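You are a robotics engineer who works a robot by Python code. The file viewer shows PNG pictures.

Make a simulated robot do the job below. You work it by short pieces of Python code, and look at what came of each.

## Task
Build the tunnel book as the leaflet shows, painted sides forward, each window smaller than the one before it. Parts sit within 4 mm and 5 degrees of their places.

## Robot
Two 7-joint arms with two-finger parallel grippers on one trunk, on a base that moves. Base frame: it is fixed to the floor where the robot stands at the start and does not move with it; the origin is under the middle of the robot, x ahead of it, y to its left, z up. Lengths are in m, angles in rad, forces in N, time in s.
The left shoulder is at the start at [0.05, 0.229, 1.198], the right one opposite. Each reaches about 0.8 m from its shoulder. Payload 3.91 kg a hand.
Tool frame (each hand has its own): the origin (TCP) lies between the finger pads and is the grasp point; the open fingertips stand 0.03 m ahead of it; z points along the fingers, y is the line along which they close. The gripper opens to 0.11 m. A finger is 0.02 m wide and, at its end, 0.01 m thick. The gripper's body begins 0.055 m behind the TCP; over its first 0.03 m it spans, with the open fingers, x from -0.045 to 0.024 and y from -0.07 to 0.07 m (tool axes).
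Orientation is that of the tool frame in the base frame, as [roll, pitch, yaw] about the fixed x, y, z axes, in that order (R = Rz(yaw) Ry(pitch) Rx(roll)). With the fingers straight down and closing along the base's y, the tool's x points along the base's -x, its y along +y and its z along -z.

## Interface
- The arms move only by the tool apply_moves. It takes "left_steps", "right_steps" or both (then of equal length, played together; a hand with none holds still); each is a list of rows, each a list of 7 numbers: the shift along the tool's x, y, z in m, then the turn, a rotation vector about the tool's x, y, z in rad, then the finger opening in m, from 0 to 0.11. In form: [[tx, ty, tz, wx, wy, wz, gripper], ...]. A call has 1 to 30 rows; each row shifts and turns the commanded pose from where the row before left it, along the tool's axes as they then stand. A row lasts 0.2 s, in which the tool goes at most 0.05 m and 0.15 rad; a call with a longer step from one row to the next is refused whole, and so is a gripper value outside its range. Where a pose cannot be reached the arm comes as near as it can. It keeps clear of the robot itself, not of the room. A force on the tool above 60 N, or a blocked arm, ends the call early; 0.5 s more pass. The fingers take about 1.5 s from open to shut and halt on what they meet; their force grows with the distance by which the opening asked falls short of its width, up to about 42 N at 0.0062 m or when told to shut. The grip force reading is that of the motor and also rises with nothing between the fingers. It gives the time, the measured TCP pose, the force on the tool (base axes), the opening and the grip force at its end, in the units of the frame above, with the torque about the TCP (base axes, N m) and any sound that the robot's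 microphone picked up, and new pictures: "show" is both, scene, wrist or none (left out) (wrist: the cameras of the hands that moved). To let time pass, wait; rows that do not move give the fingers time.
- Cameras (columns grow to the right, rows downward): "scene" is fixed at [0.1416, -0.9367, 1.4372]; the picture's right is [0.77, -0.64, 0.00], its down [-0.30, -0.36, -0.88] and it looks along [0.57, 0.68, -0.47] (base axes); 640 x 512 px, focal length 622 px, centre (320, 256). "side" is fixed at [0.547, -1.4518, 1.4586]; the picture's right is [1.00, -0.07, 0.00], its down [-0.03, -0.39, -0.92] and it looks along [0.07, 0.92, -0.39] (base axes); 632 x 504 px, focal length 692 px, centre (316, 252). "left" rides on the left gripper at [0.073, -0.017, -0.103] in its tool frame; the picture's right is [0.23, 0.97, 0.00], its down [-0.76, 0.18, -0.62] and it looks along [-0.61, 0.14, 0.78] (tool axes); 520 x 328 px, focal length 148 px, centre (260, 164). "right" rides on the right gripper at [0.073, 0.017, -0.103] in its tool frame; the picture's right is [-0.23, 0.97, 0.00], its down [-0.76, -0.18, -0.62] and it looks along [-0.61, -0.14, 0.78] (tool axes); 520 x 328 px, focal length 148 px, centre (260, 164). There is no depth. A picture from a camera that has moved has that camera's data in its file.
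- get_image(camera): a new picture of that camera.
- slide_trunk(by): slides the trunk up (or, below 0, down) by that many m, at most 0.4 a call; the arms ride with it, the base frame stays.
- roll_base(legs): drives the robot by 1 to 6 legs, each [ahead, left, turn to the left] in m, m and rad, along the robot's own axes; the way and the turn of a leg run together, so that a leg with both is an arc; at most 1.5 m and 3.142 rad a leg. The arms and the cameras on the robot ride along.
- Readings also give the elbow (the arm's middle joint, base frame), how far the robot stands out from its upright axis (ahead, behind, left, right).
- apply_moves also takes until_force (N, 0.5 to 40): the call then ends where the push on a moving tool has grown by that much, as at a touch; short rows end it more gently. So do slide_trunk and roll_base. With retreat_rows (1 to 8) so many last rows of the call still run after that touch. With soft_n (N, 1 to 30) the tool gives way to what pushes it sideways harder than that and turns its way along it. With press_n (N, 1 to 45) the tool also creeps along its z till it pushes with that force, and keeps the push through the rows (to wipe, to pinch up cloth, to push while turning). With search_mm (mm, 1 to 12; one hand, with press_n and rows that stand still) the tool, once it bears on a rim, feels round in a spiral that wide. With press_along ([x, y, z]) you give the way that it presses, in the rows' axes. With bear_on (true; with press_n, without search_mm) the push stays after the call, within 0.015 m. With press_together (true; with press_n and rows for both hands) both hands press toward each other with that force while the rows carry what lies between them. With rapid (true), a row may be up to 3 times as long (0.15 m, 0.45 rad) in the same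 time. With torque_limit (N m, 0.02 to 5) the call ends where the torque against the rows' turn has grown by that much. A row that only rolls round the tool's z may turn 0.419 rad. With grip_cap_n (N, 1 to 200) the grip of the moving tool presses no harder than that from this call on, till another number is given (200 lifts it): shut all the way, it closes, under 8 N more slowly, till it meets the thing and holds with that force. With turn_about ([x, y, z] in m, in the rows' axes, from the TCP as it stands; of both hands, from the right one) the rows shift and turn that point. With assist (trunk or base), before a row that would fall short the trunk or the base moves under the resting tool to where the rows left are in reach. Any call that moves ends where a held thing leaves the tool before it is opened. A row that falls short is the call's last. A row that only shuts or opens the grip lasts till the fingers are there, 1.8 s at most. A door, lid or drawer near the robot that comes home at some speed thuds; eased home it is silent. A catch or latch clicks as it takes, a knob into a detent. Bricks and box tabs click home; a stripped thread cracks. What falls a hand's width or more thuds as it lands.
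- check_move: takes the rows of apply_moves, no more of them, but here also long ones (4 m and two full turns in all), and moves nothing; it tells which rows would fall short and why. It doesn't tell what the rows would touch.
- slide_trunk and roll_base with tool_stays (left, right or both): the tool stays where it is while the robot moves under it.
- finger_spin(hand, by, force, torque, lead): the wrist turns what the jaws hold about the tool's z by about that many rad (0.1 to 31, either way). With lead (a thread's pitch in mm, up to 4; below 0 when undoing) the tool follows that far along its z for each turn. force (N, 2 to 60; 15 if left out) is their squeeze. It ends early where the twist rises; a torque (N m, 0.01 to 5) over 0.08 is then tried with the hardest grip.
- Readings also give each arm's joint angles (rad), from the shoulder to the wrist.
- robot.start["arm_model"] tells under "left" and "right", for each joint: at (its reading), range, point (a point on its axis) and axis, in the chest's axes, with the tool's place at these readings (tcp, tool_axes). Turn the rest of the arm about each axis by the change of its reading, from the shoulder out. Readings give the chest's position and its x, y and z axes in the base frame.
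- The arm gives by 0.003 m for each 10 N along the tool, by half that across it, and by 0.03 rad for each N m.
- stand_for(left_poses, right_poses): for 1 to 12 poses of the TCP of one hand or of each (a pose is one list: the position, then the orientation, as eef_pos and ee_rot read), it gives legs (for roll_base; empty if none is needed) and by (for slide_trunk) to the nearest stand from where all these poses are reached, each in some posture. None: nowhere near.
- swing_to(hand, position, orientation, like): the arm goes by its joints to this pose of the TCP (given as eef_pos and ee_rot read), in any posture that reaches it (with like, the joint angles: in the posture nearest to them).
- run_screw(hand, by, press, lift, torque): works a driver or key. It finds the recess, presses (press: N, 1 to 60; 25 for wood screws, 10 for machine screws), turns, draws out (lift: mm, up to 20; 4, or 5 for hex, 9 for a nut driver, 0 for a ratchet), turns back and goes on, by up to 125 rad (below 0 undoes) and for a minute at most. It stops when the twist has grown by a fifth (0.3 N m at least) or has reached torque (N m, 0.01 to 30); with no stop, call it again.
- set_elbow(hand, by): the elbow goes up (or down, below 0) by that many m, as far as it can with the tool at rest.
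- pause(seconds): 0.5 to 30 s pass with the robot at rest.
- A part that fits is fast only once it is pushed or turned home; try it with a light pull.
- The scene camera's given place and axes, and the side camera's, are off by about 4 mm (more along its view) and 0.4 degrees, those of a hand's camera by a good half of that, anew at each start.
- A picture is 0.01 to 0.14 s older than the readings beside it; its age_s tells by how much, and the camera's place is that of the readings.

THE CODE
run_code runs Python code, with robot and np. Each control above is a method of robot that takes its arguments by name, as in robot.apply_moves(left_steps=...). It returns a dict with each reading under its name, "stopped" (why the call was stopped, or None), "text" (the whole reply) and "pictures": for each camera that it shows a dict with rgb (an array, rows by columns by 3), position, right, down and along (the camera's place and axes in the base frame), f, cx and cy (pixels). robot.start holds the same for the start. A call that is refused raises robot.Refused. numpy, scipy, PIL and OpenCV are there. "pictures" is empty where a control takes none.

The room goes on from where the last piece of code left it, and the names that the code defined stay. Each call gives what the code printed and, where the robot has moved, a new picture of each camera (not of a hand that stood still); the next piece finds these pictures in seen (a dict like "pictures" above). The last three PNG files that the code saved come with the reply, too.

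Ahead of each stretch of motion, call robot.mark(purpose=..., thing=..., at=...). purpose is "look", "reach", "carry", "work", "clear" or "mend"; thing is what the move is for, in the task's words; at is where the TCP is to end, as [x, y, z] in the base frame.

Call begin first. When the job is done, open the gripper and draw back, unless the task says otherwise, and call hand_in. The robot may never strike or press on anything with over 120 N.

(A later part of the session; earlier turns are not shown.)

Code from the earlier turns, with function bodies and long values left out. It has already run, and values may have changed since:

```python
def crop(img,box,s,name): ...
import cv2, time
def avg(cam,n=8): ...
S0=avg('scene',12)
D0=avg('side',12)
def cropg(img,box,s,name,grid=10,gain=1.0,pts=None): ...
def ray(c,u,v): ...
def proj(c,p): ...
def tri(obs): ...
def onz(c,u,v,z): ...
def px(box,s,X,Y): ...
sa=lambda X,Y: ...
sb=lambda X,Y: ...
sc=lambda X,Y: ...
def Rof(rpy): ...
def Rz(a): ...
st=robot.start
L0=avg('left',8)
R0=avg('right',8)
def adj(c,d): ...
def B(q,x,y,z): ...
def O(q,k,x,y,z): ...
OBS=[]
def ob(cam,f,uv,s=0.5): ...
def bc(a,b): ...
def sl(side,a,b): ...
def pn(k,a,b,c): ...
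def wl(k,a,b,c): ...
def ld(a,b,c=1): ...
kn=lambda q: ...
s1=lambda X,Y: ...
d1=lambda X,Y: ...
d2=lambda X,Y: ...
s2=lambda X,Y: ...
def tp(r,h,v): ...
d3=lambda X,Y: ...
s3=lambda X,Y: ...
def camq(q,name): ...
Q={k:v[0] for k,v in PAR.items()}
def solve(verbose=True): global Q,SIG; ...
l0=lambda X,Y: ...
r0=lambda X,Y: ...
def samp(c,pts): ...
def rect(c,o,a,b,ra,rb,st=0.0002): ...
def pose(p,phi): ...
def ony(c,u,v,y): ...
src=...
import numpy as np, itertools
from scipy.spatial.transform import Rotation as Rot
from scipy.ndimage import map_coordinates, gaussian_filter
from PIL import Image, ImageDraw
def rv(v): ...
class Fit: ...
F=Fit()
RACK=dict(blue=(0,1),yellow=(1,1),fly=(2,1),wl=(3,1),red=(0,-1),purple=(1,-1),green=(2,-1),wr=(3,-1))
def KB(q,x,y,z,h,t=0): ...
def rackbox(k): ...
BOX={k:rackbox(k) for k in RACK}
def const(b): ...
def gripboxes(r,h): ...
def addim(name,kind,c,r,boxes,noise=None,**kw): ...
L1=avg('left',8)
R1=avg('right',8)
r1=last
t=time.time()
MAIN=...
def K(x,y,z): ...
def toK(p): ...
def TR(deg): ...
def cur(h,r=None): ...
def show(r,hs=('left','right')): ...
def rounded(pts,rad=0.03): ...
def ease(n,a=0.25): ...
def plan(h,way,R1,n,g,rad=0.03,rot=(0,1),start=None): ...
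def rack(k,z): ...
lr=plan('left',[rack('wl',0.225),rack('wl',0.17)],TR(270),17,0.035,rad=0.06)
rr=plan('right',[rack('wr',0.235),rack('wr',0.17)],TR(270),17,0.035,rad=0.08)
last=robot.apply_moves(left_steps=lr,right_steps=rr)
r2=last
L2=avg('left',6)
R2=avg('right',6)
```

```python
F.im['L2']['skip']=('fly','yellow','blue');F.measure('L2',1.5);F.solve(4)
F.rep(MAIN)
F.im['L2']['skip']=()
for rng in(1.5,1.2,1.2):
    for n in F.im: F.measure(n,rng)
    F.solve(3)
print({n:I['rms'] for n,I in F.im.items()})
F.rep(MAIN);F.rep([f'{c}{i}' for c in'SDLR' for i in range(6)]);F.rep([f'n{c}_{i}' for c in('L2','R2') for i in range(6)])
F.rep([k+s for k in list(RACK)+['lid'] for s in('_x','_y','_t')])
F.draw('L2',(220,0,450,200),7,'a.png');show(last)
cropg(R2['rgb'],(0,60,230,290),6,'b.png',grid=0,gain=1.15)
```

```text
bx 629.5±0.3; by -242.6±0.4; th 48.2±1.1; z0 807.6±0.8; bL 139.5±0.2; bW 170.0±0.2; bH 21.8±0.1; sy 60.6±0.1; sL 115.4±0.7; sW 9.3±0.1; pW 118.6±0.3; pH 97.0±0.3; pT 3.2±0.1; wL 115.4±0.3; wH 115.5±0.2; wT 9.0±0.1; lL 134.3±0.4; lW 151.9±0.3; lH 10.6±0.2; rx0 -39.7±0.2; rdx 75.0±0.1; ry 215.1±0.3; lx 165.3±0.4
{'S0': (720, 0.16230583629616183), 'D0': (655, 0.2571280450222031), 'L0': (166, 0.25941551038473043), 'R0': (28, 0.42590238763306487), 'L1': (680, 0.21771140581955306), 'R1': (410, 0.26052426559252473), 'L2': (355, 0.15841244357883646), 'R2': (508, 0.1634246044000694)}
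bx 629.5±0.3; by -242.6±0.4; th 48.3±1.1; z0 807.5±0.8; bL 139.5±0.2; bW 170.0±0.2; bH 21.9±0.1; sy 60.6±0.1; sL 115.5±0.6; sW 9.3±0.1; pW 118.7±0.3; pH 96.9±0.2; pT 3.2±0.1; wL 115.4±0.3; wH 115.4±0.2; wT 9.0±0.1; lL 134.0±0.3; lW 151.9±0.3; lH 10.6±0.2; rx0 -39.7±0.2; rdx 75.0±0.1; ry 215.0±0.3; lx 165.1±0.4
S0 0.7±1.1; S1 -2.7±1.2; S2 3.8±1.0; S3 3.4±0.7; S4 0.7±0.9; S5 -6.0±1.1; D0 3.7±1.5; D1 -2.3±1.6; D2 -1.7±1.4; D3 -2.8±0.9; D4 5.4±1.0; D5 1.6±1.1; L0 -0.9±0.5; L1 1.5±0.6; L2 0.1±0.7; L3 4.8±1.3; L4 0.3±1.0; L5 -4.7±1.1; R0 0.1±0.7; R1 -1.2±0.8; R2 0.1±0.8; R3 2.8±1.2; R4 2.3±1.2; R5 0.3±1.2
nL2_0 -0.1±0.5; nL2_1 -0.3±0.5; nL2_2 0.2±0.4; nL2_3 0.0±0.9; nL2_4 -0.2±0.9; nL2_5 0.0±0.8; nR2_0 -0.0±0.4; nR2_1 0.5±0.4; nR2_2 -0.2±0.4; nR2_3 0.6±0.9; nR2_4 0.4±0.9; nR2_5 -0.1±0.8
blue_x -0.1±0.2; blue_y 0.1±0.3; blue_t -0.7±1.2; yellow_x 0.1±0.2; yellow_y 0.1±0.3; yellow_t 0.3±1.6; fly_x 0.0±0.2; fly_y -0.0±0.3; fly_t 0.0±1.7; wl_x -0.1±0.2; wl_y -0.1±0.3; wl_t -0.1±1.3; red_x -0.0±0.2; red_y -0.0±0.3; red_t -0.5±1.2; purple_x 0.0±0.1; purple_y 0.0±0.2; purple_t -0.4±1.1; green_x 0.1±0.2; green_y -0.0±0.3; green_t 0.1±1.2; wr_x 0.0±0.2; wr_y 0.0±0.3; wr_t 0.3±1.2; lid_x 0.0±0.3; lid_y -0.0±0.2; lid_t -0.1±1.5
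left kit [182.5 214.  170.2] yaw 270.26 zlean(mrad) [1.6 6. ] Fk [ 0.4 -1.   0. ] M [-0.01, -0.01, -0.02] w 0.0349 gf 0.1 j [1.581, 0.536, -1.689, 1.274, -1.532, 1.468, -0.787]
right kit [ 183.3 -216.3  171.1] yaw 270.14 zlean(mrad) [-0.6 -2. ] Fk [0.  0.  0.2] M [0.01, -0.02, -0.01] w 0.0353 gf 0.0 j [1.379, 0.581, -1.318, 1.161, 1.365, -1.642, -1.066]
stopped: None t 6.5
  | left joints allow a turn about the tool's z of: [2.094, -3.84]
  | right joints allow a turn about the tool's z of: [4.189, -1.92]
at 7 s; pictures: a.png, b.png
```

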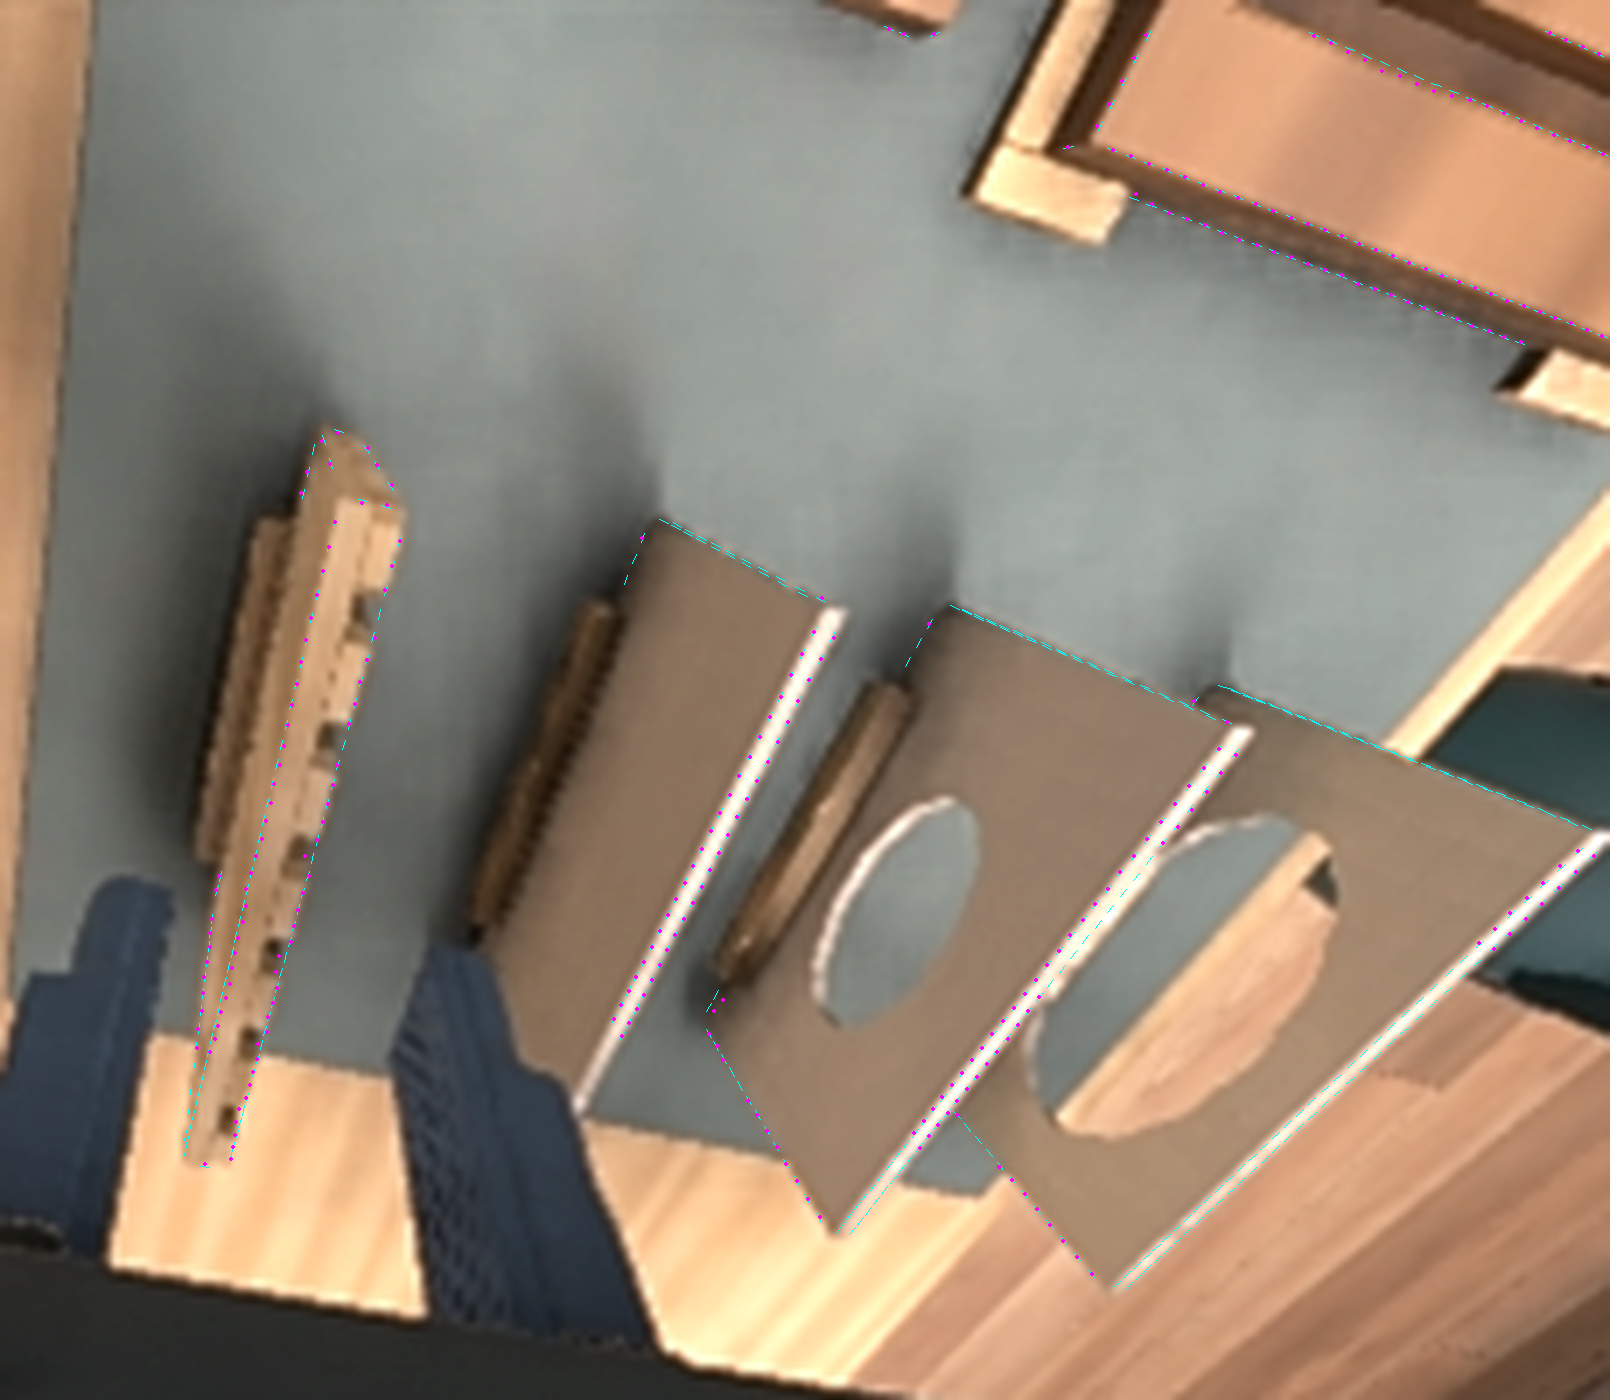

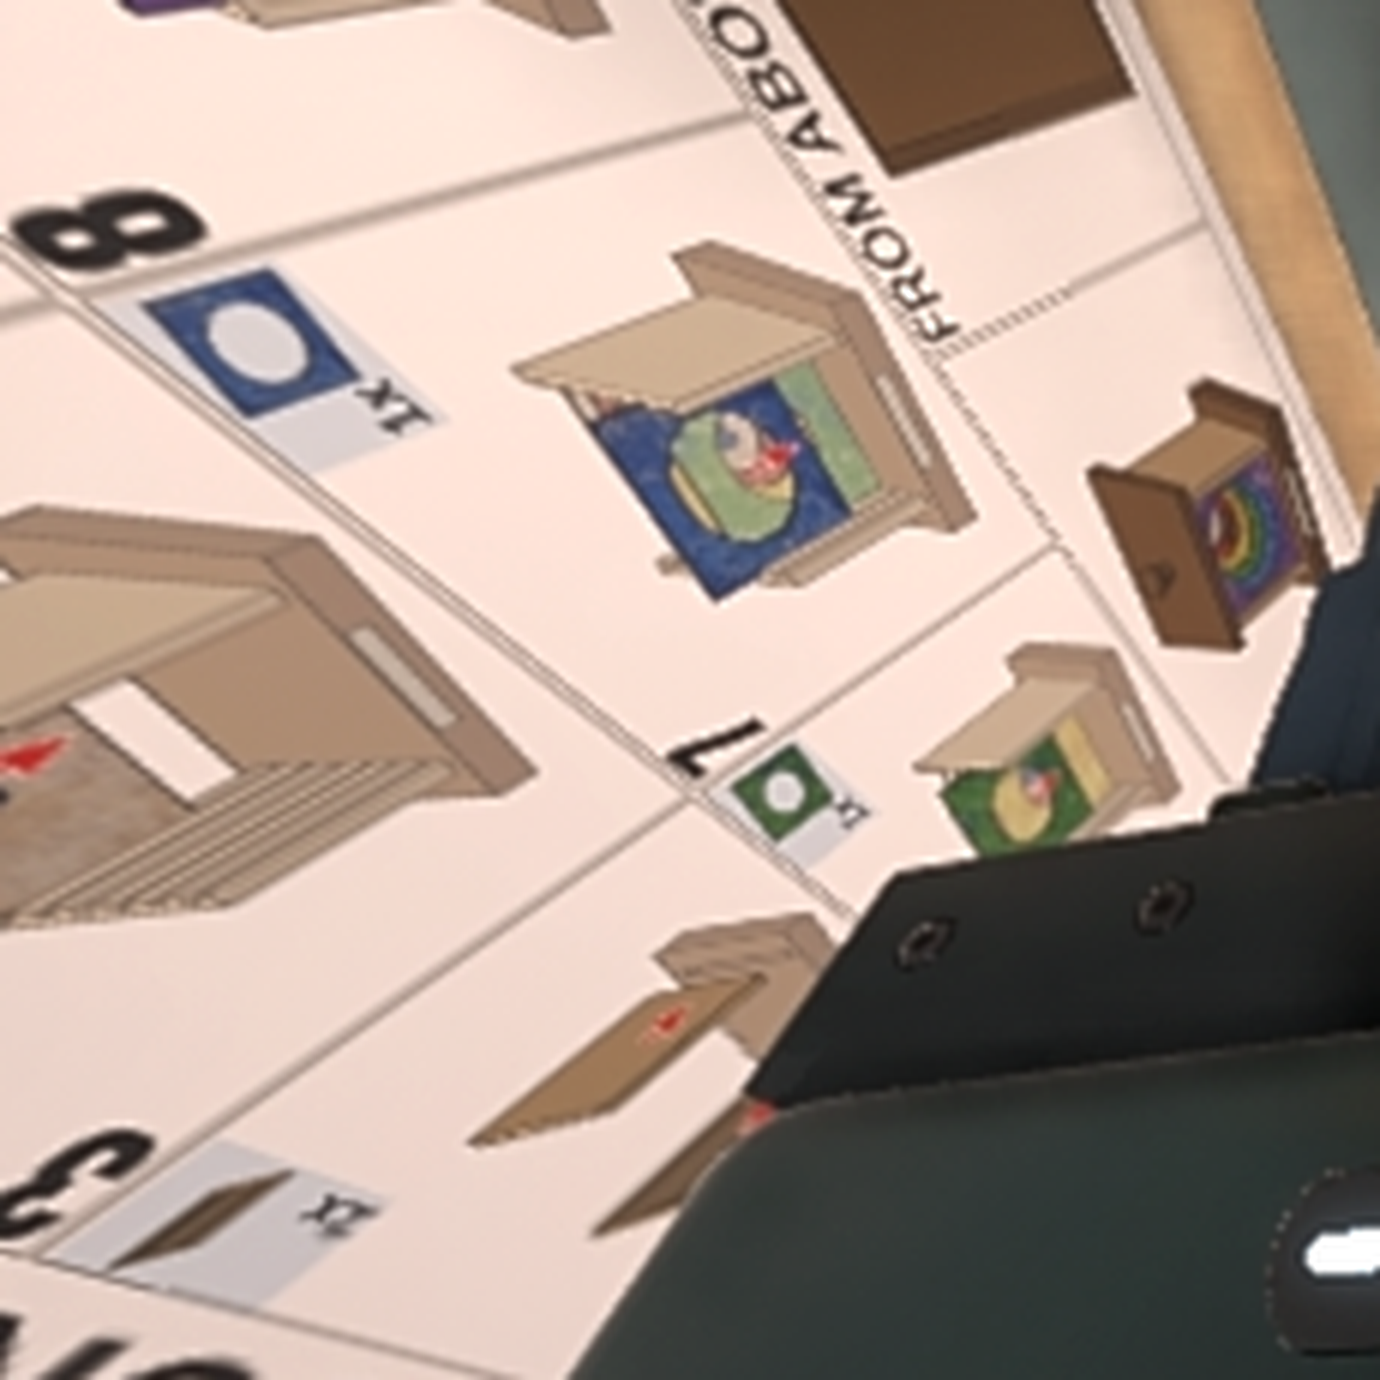

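```python
robot.mark(purpose='reach',thing='left side wall',at=[float(x) for x in rack('wl',0.116)])
last=robot.apply_moves(left_steps=plan('left',[rack('wl',0.116)],TR(270),5,lambda u:0.035-0.013*u));show(last,['left'])
r3=last;L3=avg('left',4)
addim('L3','L',L3,r3,BOX)
for rng in(1.5,1.2):
    F.measure('L3',rng);F.solve(2)
F.rep(MAIN);F.rep([f'nL3_{i}' for i in range(6)]);show(last,['left'])
F.draw('L3',(180,0,450,200),6,'a.png')
```

```text
left kit [185.  213.5 118. ] yaw 269.97 zlean(mrad) [-1.6 -5. ] Fk [-0.1  0.7  0.1] M [-0.03, -0.01, -0.03] w 0.0217 gf 0.1 j [1.487, 0.515, -1.71, 1.22, -1.571, 1.375, -0.82]
stopped: None t 8.3
  | left joints allow a turn about the tool's z of: [2.094, -3.84]
bx 629.8±0.3; by -242.7±0.4; th 47.6±1.1; z0 807.5±0.7; bL 139.6±0.2; bW 170.0±0.2; bH 21.8±0.1; sy 60.5±0.1; sL 115.6±0.6; sW 9.3±0.1; pW 118.7±0.2; pH 96.9±0.2; pT 3.2±0.0; wL 115.4±0.3; wH 115.4±0.2; wT 9.0±0.1; lL 134.0±0.3; lW 151.9±0.3; lH 10.6±0.2; rx0 -39.7±0.2; rdx 75.0±0.1; ry 215.0±0.3; lx 165.1±0.4
nL3_0 -0.3±0.3; nL3_1 0.5±0.4; nL3_2 -0.3±0.3; nL3_3 0.7±0.9; nL3_4 0.2±0.8; nL3_5 0.5±0.7
left kit [184.6 213.7 118. ] yaw 270.01 zlean(mrad) [-1.6 -5. ] Fk [-0.1  0.7  0.1] M [-0.03, -0.01, -0.03] w 0.0217 gf 0.1 j [1.487, 0.515, -1.71, 1.22, -1.571, 1.375, -0.82]
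stopped: None t 8.3
  | left joints allow a turn about the tool's z of: [2.094, -3.84]
at 8 s; pictures: scene, left, side, a.png
```

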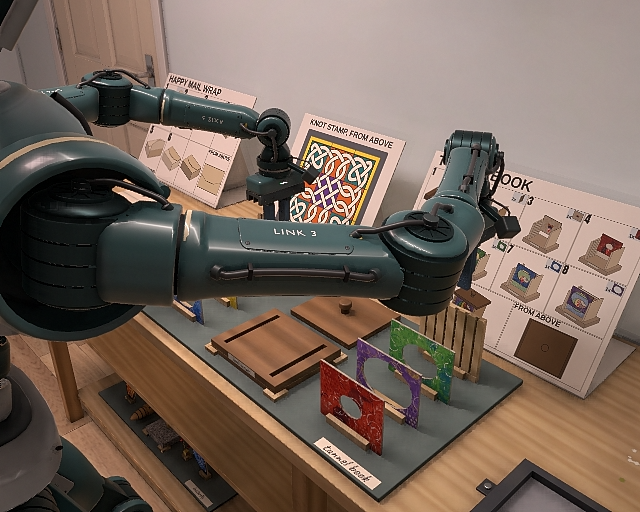

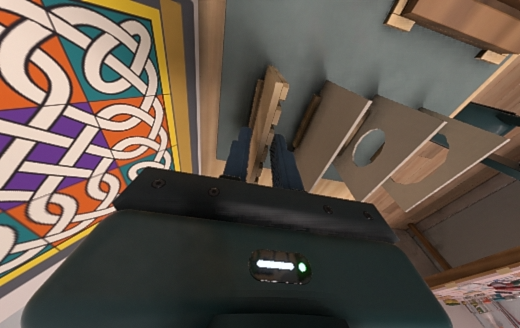

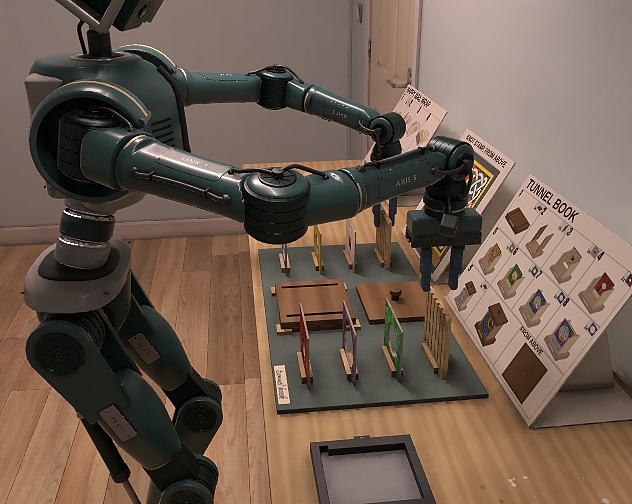

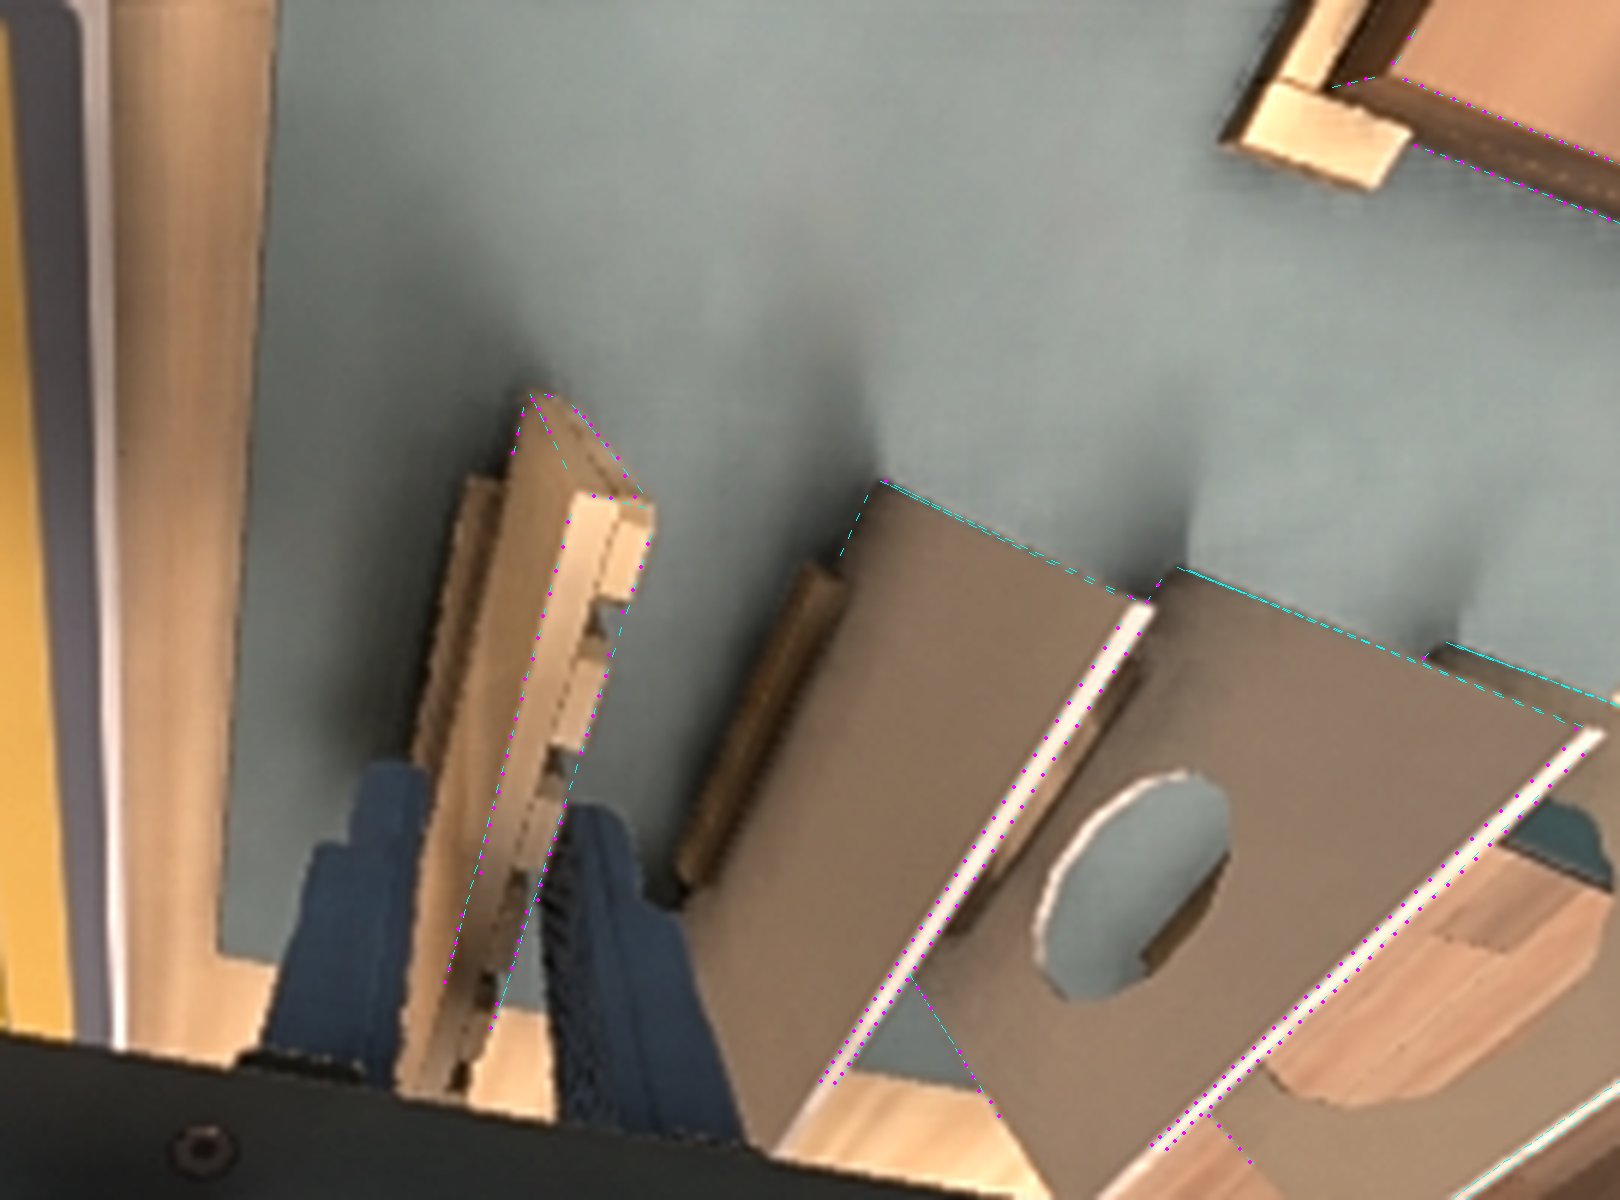

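```python
def integ(p,R,rows):
    for r in rows: p=p+R@np.array(r[:3]);R=R@rv(r[3:6])
    return p,R
CMD={'left':integ(*cur('left',r1),lr),'right':integ(*cur('right',r1),rr)}
p2,R2_=cur('left',r2)
# the last call was planned from the measured pose
tgt=np.array([0,0,0.]) 
qq=dict(F.q);qq.update(bx=0.6295,by=-0.2426,th=0.0483,z0=0.8075)
ptg=KB(qq,0.1853-0.0001,0.215-0.0001,0.116,[0,0,0])[0];Rtg=Rof([np.pi,0,0.0483+np.radians(270)])
CMD['left']=(CMD['left'][0]+CMD['left'][1]@R2_.T@(ptg-p2),CMD['left'][1]@R2_.T@Rtg)
def showc(h):
    p,R=CMD[h];Rk=Rz(-F.q['th'])@R
    print('  cmd',h,np.round(toK(p)*1000,1),'yaw %.2f'%(np.degrees(np.arctan2(Rk[1,0],Rk[0,0]))%360),np.round(Rk[:2,2]*1000,1))
def mv(l=None,r=None,**kw):
    global last
    a={}
    if l is not None: a['left_steps']=l
    if r is not None: a['right_steps']=r
    last=robot.apply_moves(**a,**kw)
    for h,rows in(('left',l),('right',r)):
        if rows is None: continue
        CMD[h]=integ(*CMD[h],rows) if not(last['stopped'] or kw.get('press_n') or kw.get('soft_n')) else cur(h)
    hs=[h for h,x in(('left',l),('right',r)) if x is not None]
    show(last,hs)
    for h in hs: showc(h)
    return last
def pl(h,*a,**k): return plan(h,*a,start=CMD[h],**k)
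showc('left')
mv(l=[[0,0,0,0,0,0,0.0]])
r4=last;L4=avg('left',4)
def heldbox(n,kind,h,r,z0):
    # held part: its pose in the tool frame is the parameter set n0..n5
    p,R=cur(h,r)
    def f(q,noise):
        hh=np.array([q['wT']/2,q['wL']/2,q['wH']/2] if kind=='w' else [q['pT']/2,q['pW']/2,q['pH']/2])
        d=Fit.v6(q,n);e=Fit.v6(q,noise);Rt=rv(e[3:])@R;Ro=Rt@rv(d[3:])
        return (p+e[:3]+Rt@d[:3]+Ro@np.array([0,0,z0+hh[2]]),Ro@np.array([[0,1,0],[1,0,0],[0,0,-1]]),hh)
    return f
def addheld(name,h,c,r,boxes,n,kind,z0,others=()):
    nz='n'+name+'_';f=heldbox(n,kind,h,r,z0);bx=dict(boxes);bx['held']=lambda q:f(q,nz)
    addim(name,'L' if h=='left' else 'R',c,r,bx)
    for k,cc in others: addim(k+name,k,cc,r,bx,w=1.5)
F.par6('hwl',[0.002,0.0005,0.003],[0.004,0.008,0.004])
BOX1={k:v for k,v in BOX.items() if k!='wl'}
addheld('L4','left',L4,r4,BOX1,'hwl','w',0.002)
for rng in(2.5,1.5,1.2):
    F.measure('L4',rng);F.solve(2)
F.rep([f'hwl{i}' for i in range(6)]);F.rep([f'nL4_{i}' for i in range(6)]);F.rep(MAIN[:4])
F.draw('L4',(180,0,450,200),6,'a.png')
```

```text
cmd left [186.1 214.7 116.5] yaw 269.75 [-1.6 -6. ]
left kit [184.6 213.7 117.9] yaw 270.01 zlean(mrad) [-1.6 -5. ] Fk [ 0.3 -0.2  0. ] M [0.02, 0.0, 0.01] w 0.0083 gf 42.1 j [1.487, 0.515, -1.71, 1.22, -1.571, 1.375, -0.82]
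stopped: None t 8.8
  | left_mean force: [0.26, 0.17, 0.45]
  | right_mean force: [-0.17, 0.07, -0.04]
  | left joints allow a turn about the tool's z of: [2.094, -3.84]
  cmd left [186.1 214.7 116.5] yaw 269.75 [-1.6 -6. ]
hwl0 -0.6±0.4; hwl1 -0.5±0.3; hwl2 0.8±1.5; hwl3 0.7±2.6; hwl4 -2.9±4.2; hwl5 -1.8±3.2
nL4_0 -0.2±0.3; nL4_1 0.4±0.3; nL4_2 -0.2±0.3; nL4_3 0.5±0.9; nL4_4 0.2±0.8; nL4_5 0.4±0.7
bx 629.7±0.3; by -242.6±0.3; th 47.3±1.0; z0 807.7±0.7
at 9 s; pictures: scene, left, side, a.png
```

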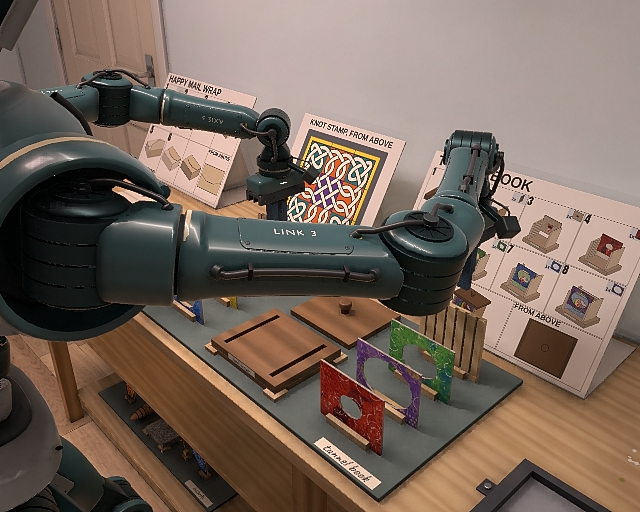

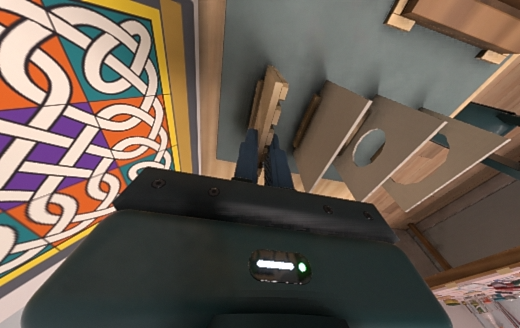

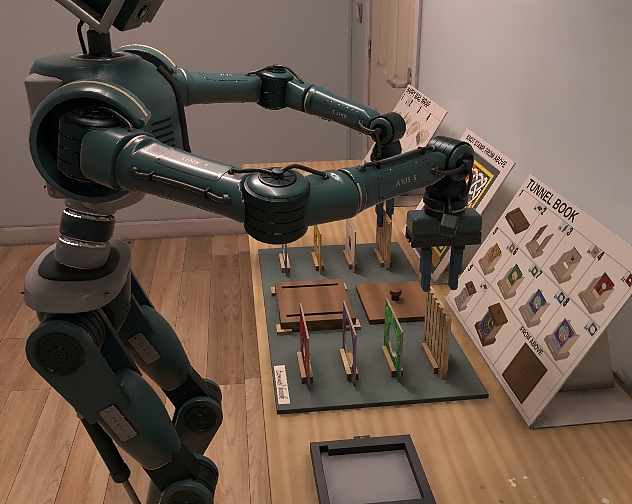

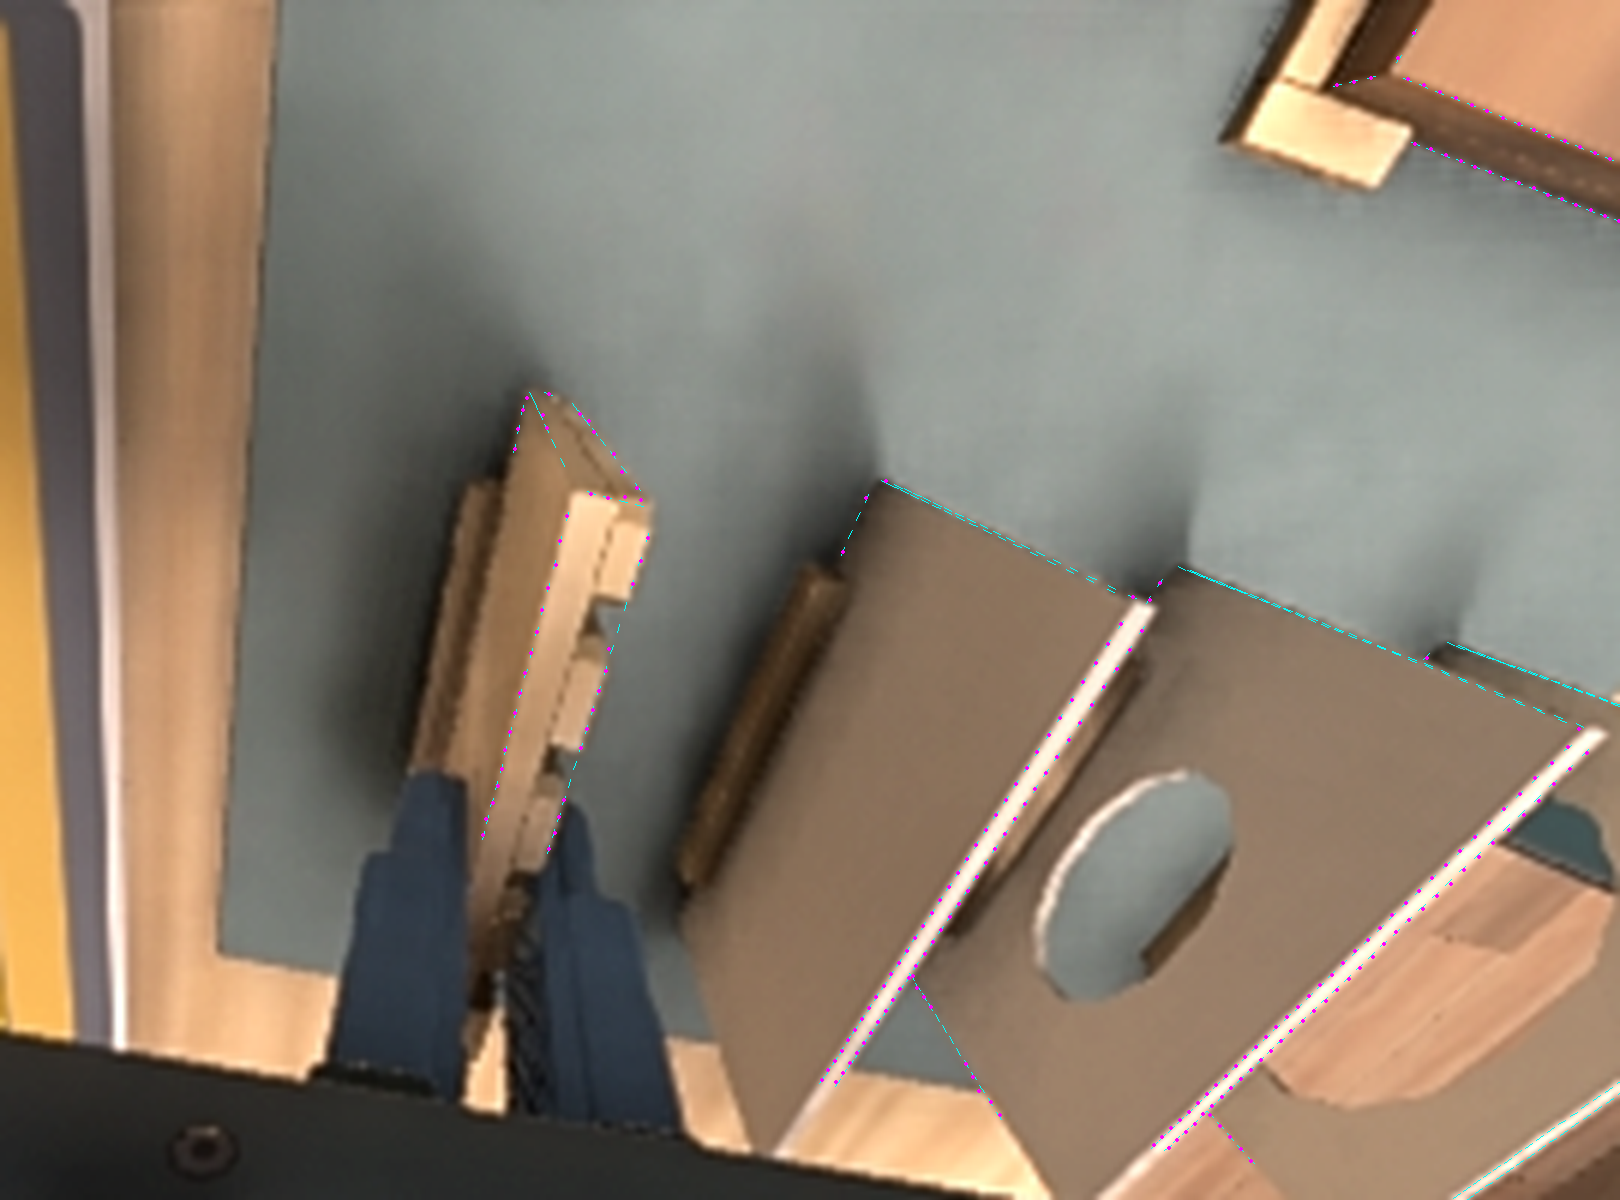

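```python
def rackprior(n,k,h,r,z0,nz):
    p,R=cur(h,r);e=Fit.v6(F.q,nz);p=p+e[:3];R=rv(e[3:])@R
    H=F.q['wH'] if k[0]=='w' else F.q['pH']
    d=R.T@(rack(k,H)-p)-[0,0,z0];w=Rot.from_matrix(R.T@TR(270)).as_rotvec()
    for i,(m,s) in enumerate([(d[0],0.0005),(0,0.0005),(d[2],0.0004),(0,0.004),(w[1],0.002),(0,0.004)]): F.P[f'{n}{i}']=(m,s)
    print('prior',d*1000,w*1000)
rackprior('hwl','wl','left',r4,0.002,'nL4_');F.solve(2);F.rep([f'hwl{i}' for i in range(6)])
def toolfor(n,z0,H,bottom,deg):
    d=Fit.v6(F.q,n);Ro=TR(deg);Rt=Ro@rv(d[3:]).T
    return bottom-Ro@np.array([0,0,z0+H])-Rt@d[:3],Rt
def clear(h,rows,half,z0,boxes,skip0=0):
    p,R=CMD[h];g=np.array([[x,y,z] for x in np.linspace(-half[0],half[0],13) for y in(-half[1],half[1]) for z in np.linspace(z0,z0+half[2],6)]);best={}
    for i,r in enumerate(rows):
        for f in(.5,1):
            pp=p+R@np.array(r[:3])*f;RR=R@rv(np.array(r[3:6])*f);P=pp+g@RR.T
            for k,b in boxes.items():
                if k[0]=='_' or k.startswith('slot') or i<skip0: continue
                c,Rb,hh=b(F.q);d=np.linalg.norm(np.maximum(np.abs((P-c)@Rb)-hh,0),axis=1).min()
                if d<best.get(k,(9,0))[0]: best[k]=(round(d,4),i)
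        p,R=pp,RR
    return {k:v for k,v in best.items() if v[0]<0.04}
pT,RT=toolfor('hwl',0.002,F.q['wH'],K(0,F.q['sy'],F.q['bH']+0.007),360)
p0=CMD['left'][0];up=np.array([0,0,1.])
rows=pl('left',[p0+up*0.06,K(0.16,0.11,0.20),pT+up*0.05,pT],RT,22,0.0,rad=[0.04,0.06,0.04],rot=(0.2,0.9))
print(clear('left',rows,[0.058,0.0045,0.1154],0.002,BOX1))
c=robot.check_move(left_steps=rows)['text'];print(c)
if 'every row' in c:
    robot.mark(purpose='carry',thing='left side wall',at=[float(x) for x in pT])
    mv(l=rows)
    r5=last;L5=avg('left',6);D5=avg('side',6);S5=avg('scene',6)
    addheld('L5','left',L5,r5,BOX1,'hwl','w',0.002)
    for rng in(2.0,1.5,1.2):
        F.measure('L5',rng);F.solve(2)
    F.rep([f'hwl{i}' for i in range(6)]);F.rep([f'nL5_{i}' for i in range(6)]);F.rep(MAIN)
    F.draw('L5',(150,0,400,190),6,'a.png')
```

```text
prior [-0.6036 -0.4034  0.143 ] [ 1.7313 -4.4769  0.9452]
hwl0 -0.6±0.3; hwl1 -0.6±0.3; hwl2 0.2±0.4; hwl3 0.4±2.5; hwl4 -4.5±1.9; hwl5 -1.7±3.2
{'yellow': (np.float64(0.0321), 12), 'fly': (np.float64(0.0003), 10), 'base': (np.float64(0.0069), 21)}
every row is in reach
left kit [ -1.1  58.9 146.5] yaw 359.98 zlean(mrad) [ 9.  -0.6] Fk [-0.5 -0.2 -1. ] M [-0.01, 0.0, 0.01] w 0.0083 gf 42.2 j [1.587, 0.354, -1.759, 1.866, -1.62, 1.389, 1.559]
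stopped: None t 13.5
  | left joints allow a turn about the tool's z of: [4.538, -1.396]
  cmd left [  0.6  59.9 146.4] yaw 359.90 [ 4.5 -0.4]
hwl0 -0.2±0.3; hwl1 -0.5±0.3; hwl2 0.2±0.4; hwl3 0.5±2.3; hwl4 -4.3±1.7; hwl5 -0.7±2.9
nL5_0 0.2±0.3; nL5_1 0.2±0.4; nL5_2 0.5±0.3; nL5_3 -0.7±0.8; nL5_4 0.8±0.8; nL5_5 -3.6±0.5
bx 629.6±0.2; by -242.8±0.3; th 47.5±1.0; z0 807.6±0.7; bL 139.6±0.2; bW 169.8±0.2; bH 21.8±0.1; sy 60.5±0.1; sL 115.6±0.6; sW 9.2±0.1; pW 118.9±0.2; pH 96.9±0.2; pT 3.1±0.0; wL 115.5±0.2; wH 115.5±0.2; wT 9.0±0.1; lL 134.0±0.3; lW 152.0±0.3; lH 10.7±0.2; rx0 -39.8±0.2; rdx 75.0±0.1; ry 214.8±0.3; lx 165.1±0.4
at 13 s; pictures: scene, left, side, a.png
```

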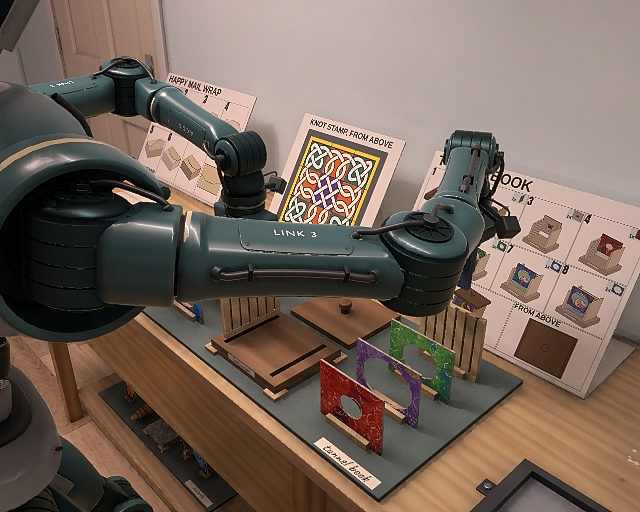

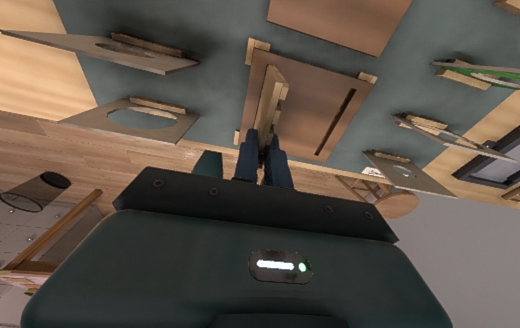

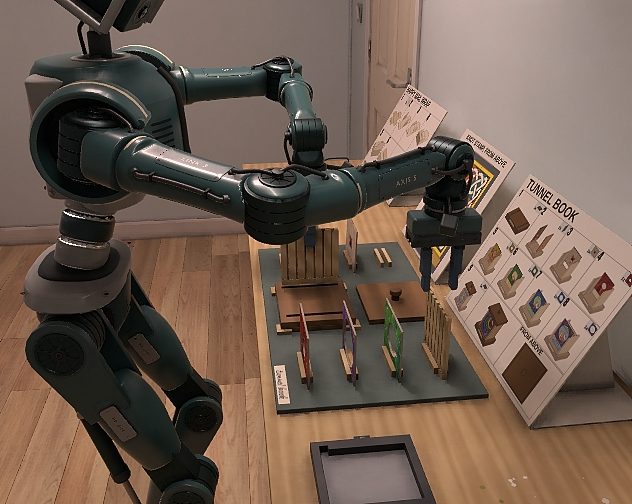

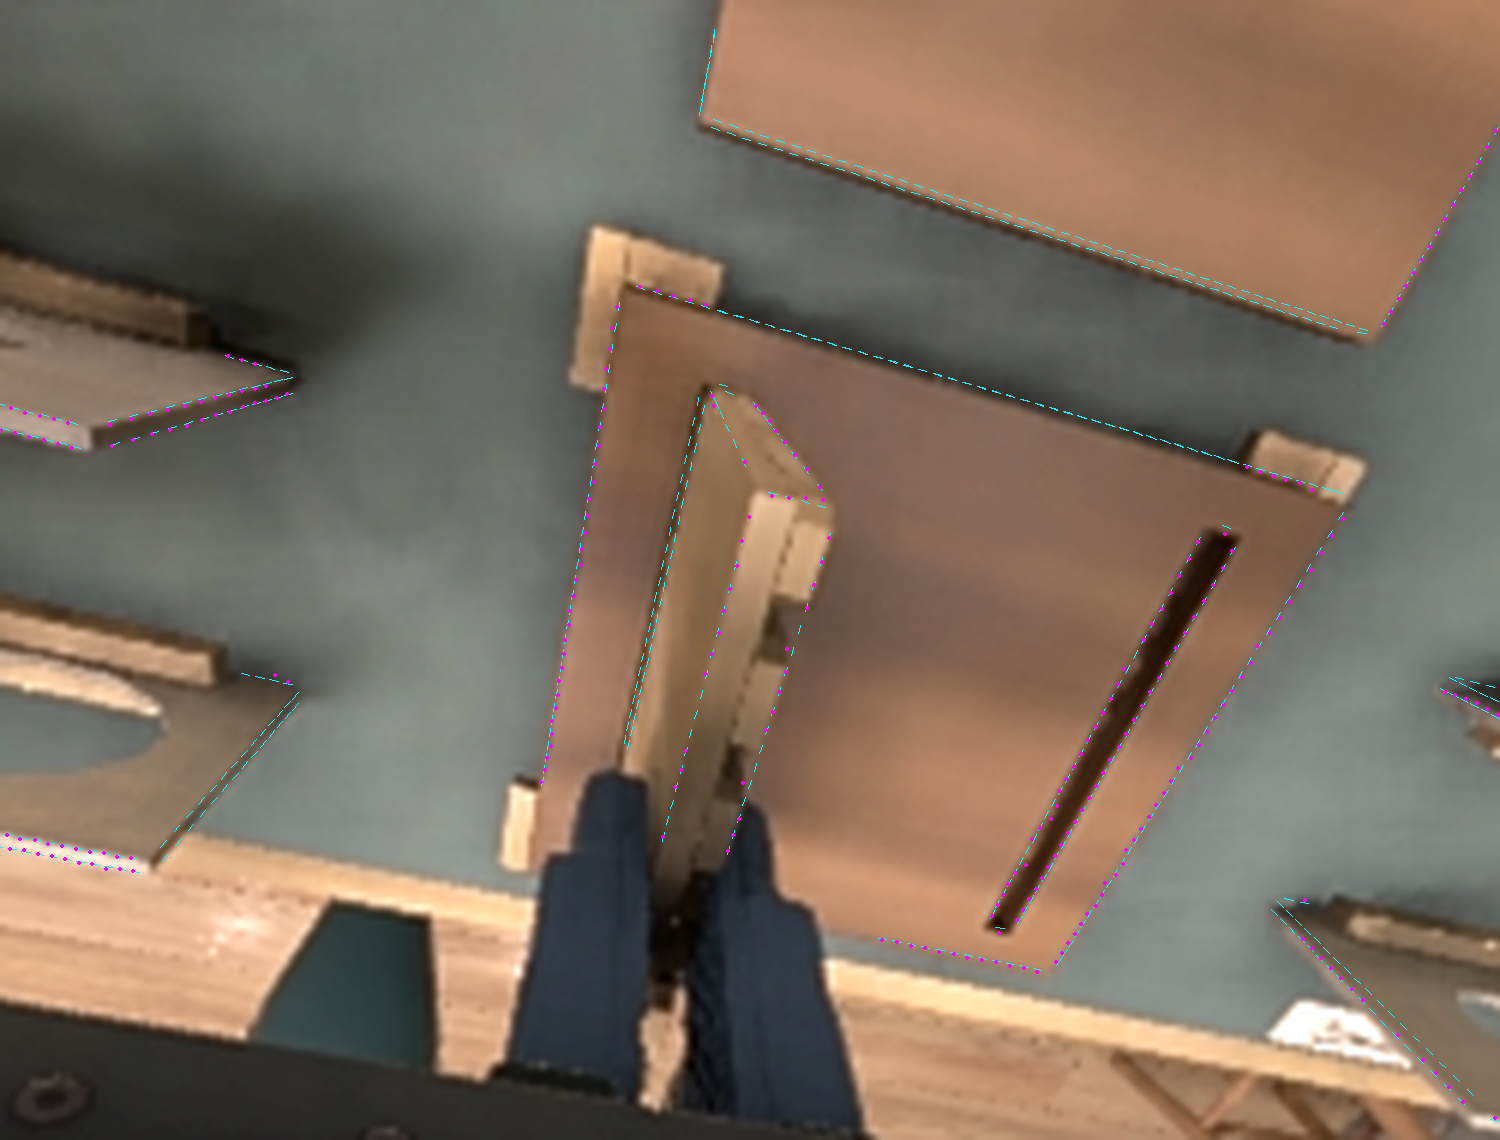

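```python
im=[Image.fromarray(np.clip(c['rgb']*1.3,0,255).astype(np.uint8)).crop((330,205,370,280)).resize((400,750),Image.LANCZOS) for c in(D0,D5)]
Image.fromarray(np.hstack([np.array(i) for i in im])).save('c.png')
F.draw('L5',(330,0,520,210),7,'a.png')
bx5=F.im['L5']['boxes']
F.im['D5']=dict(c=D5,kind='D',boxes=bx5);F.im['S5']=dict(c=S5,kind='S',boxes=bx5)
a=F.draw('D5',(272,240,362,300),12,None);b=F.draw('S5',(205,292,295,352),12,None)
Image.fromarray(np.vstack([np.array(a),np.array(b)])).save('b.png')
def heldk(name):
    c,R,h=F.im[name]['boxes']['held'](F.q);Rk=Rz(-F.q['th'])@R
    print('bottom centre',np.round(toK(c-R[:,2]*h[2])*1000,2),'up lean',np.round(Rk[:2,2]*1000,1),'long axis',np.round(Rk[:,1]*1000,1))
    return c-R[:,2]*h[2],R
heldk('L5')
```

```text
bottom centre [-0.46 59.71 29.39] up lean [-3.9  0.8] long axis [1000.    -3.4    3.9]
at 13 s; pictures: c.png, a.png, b.png
```

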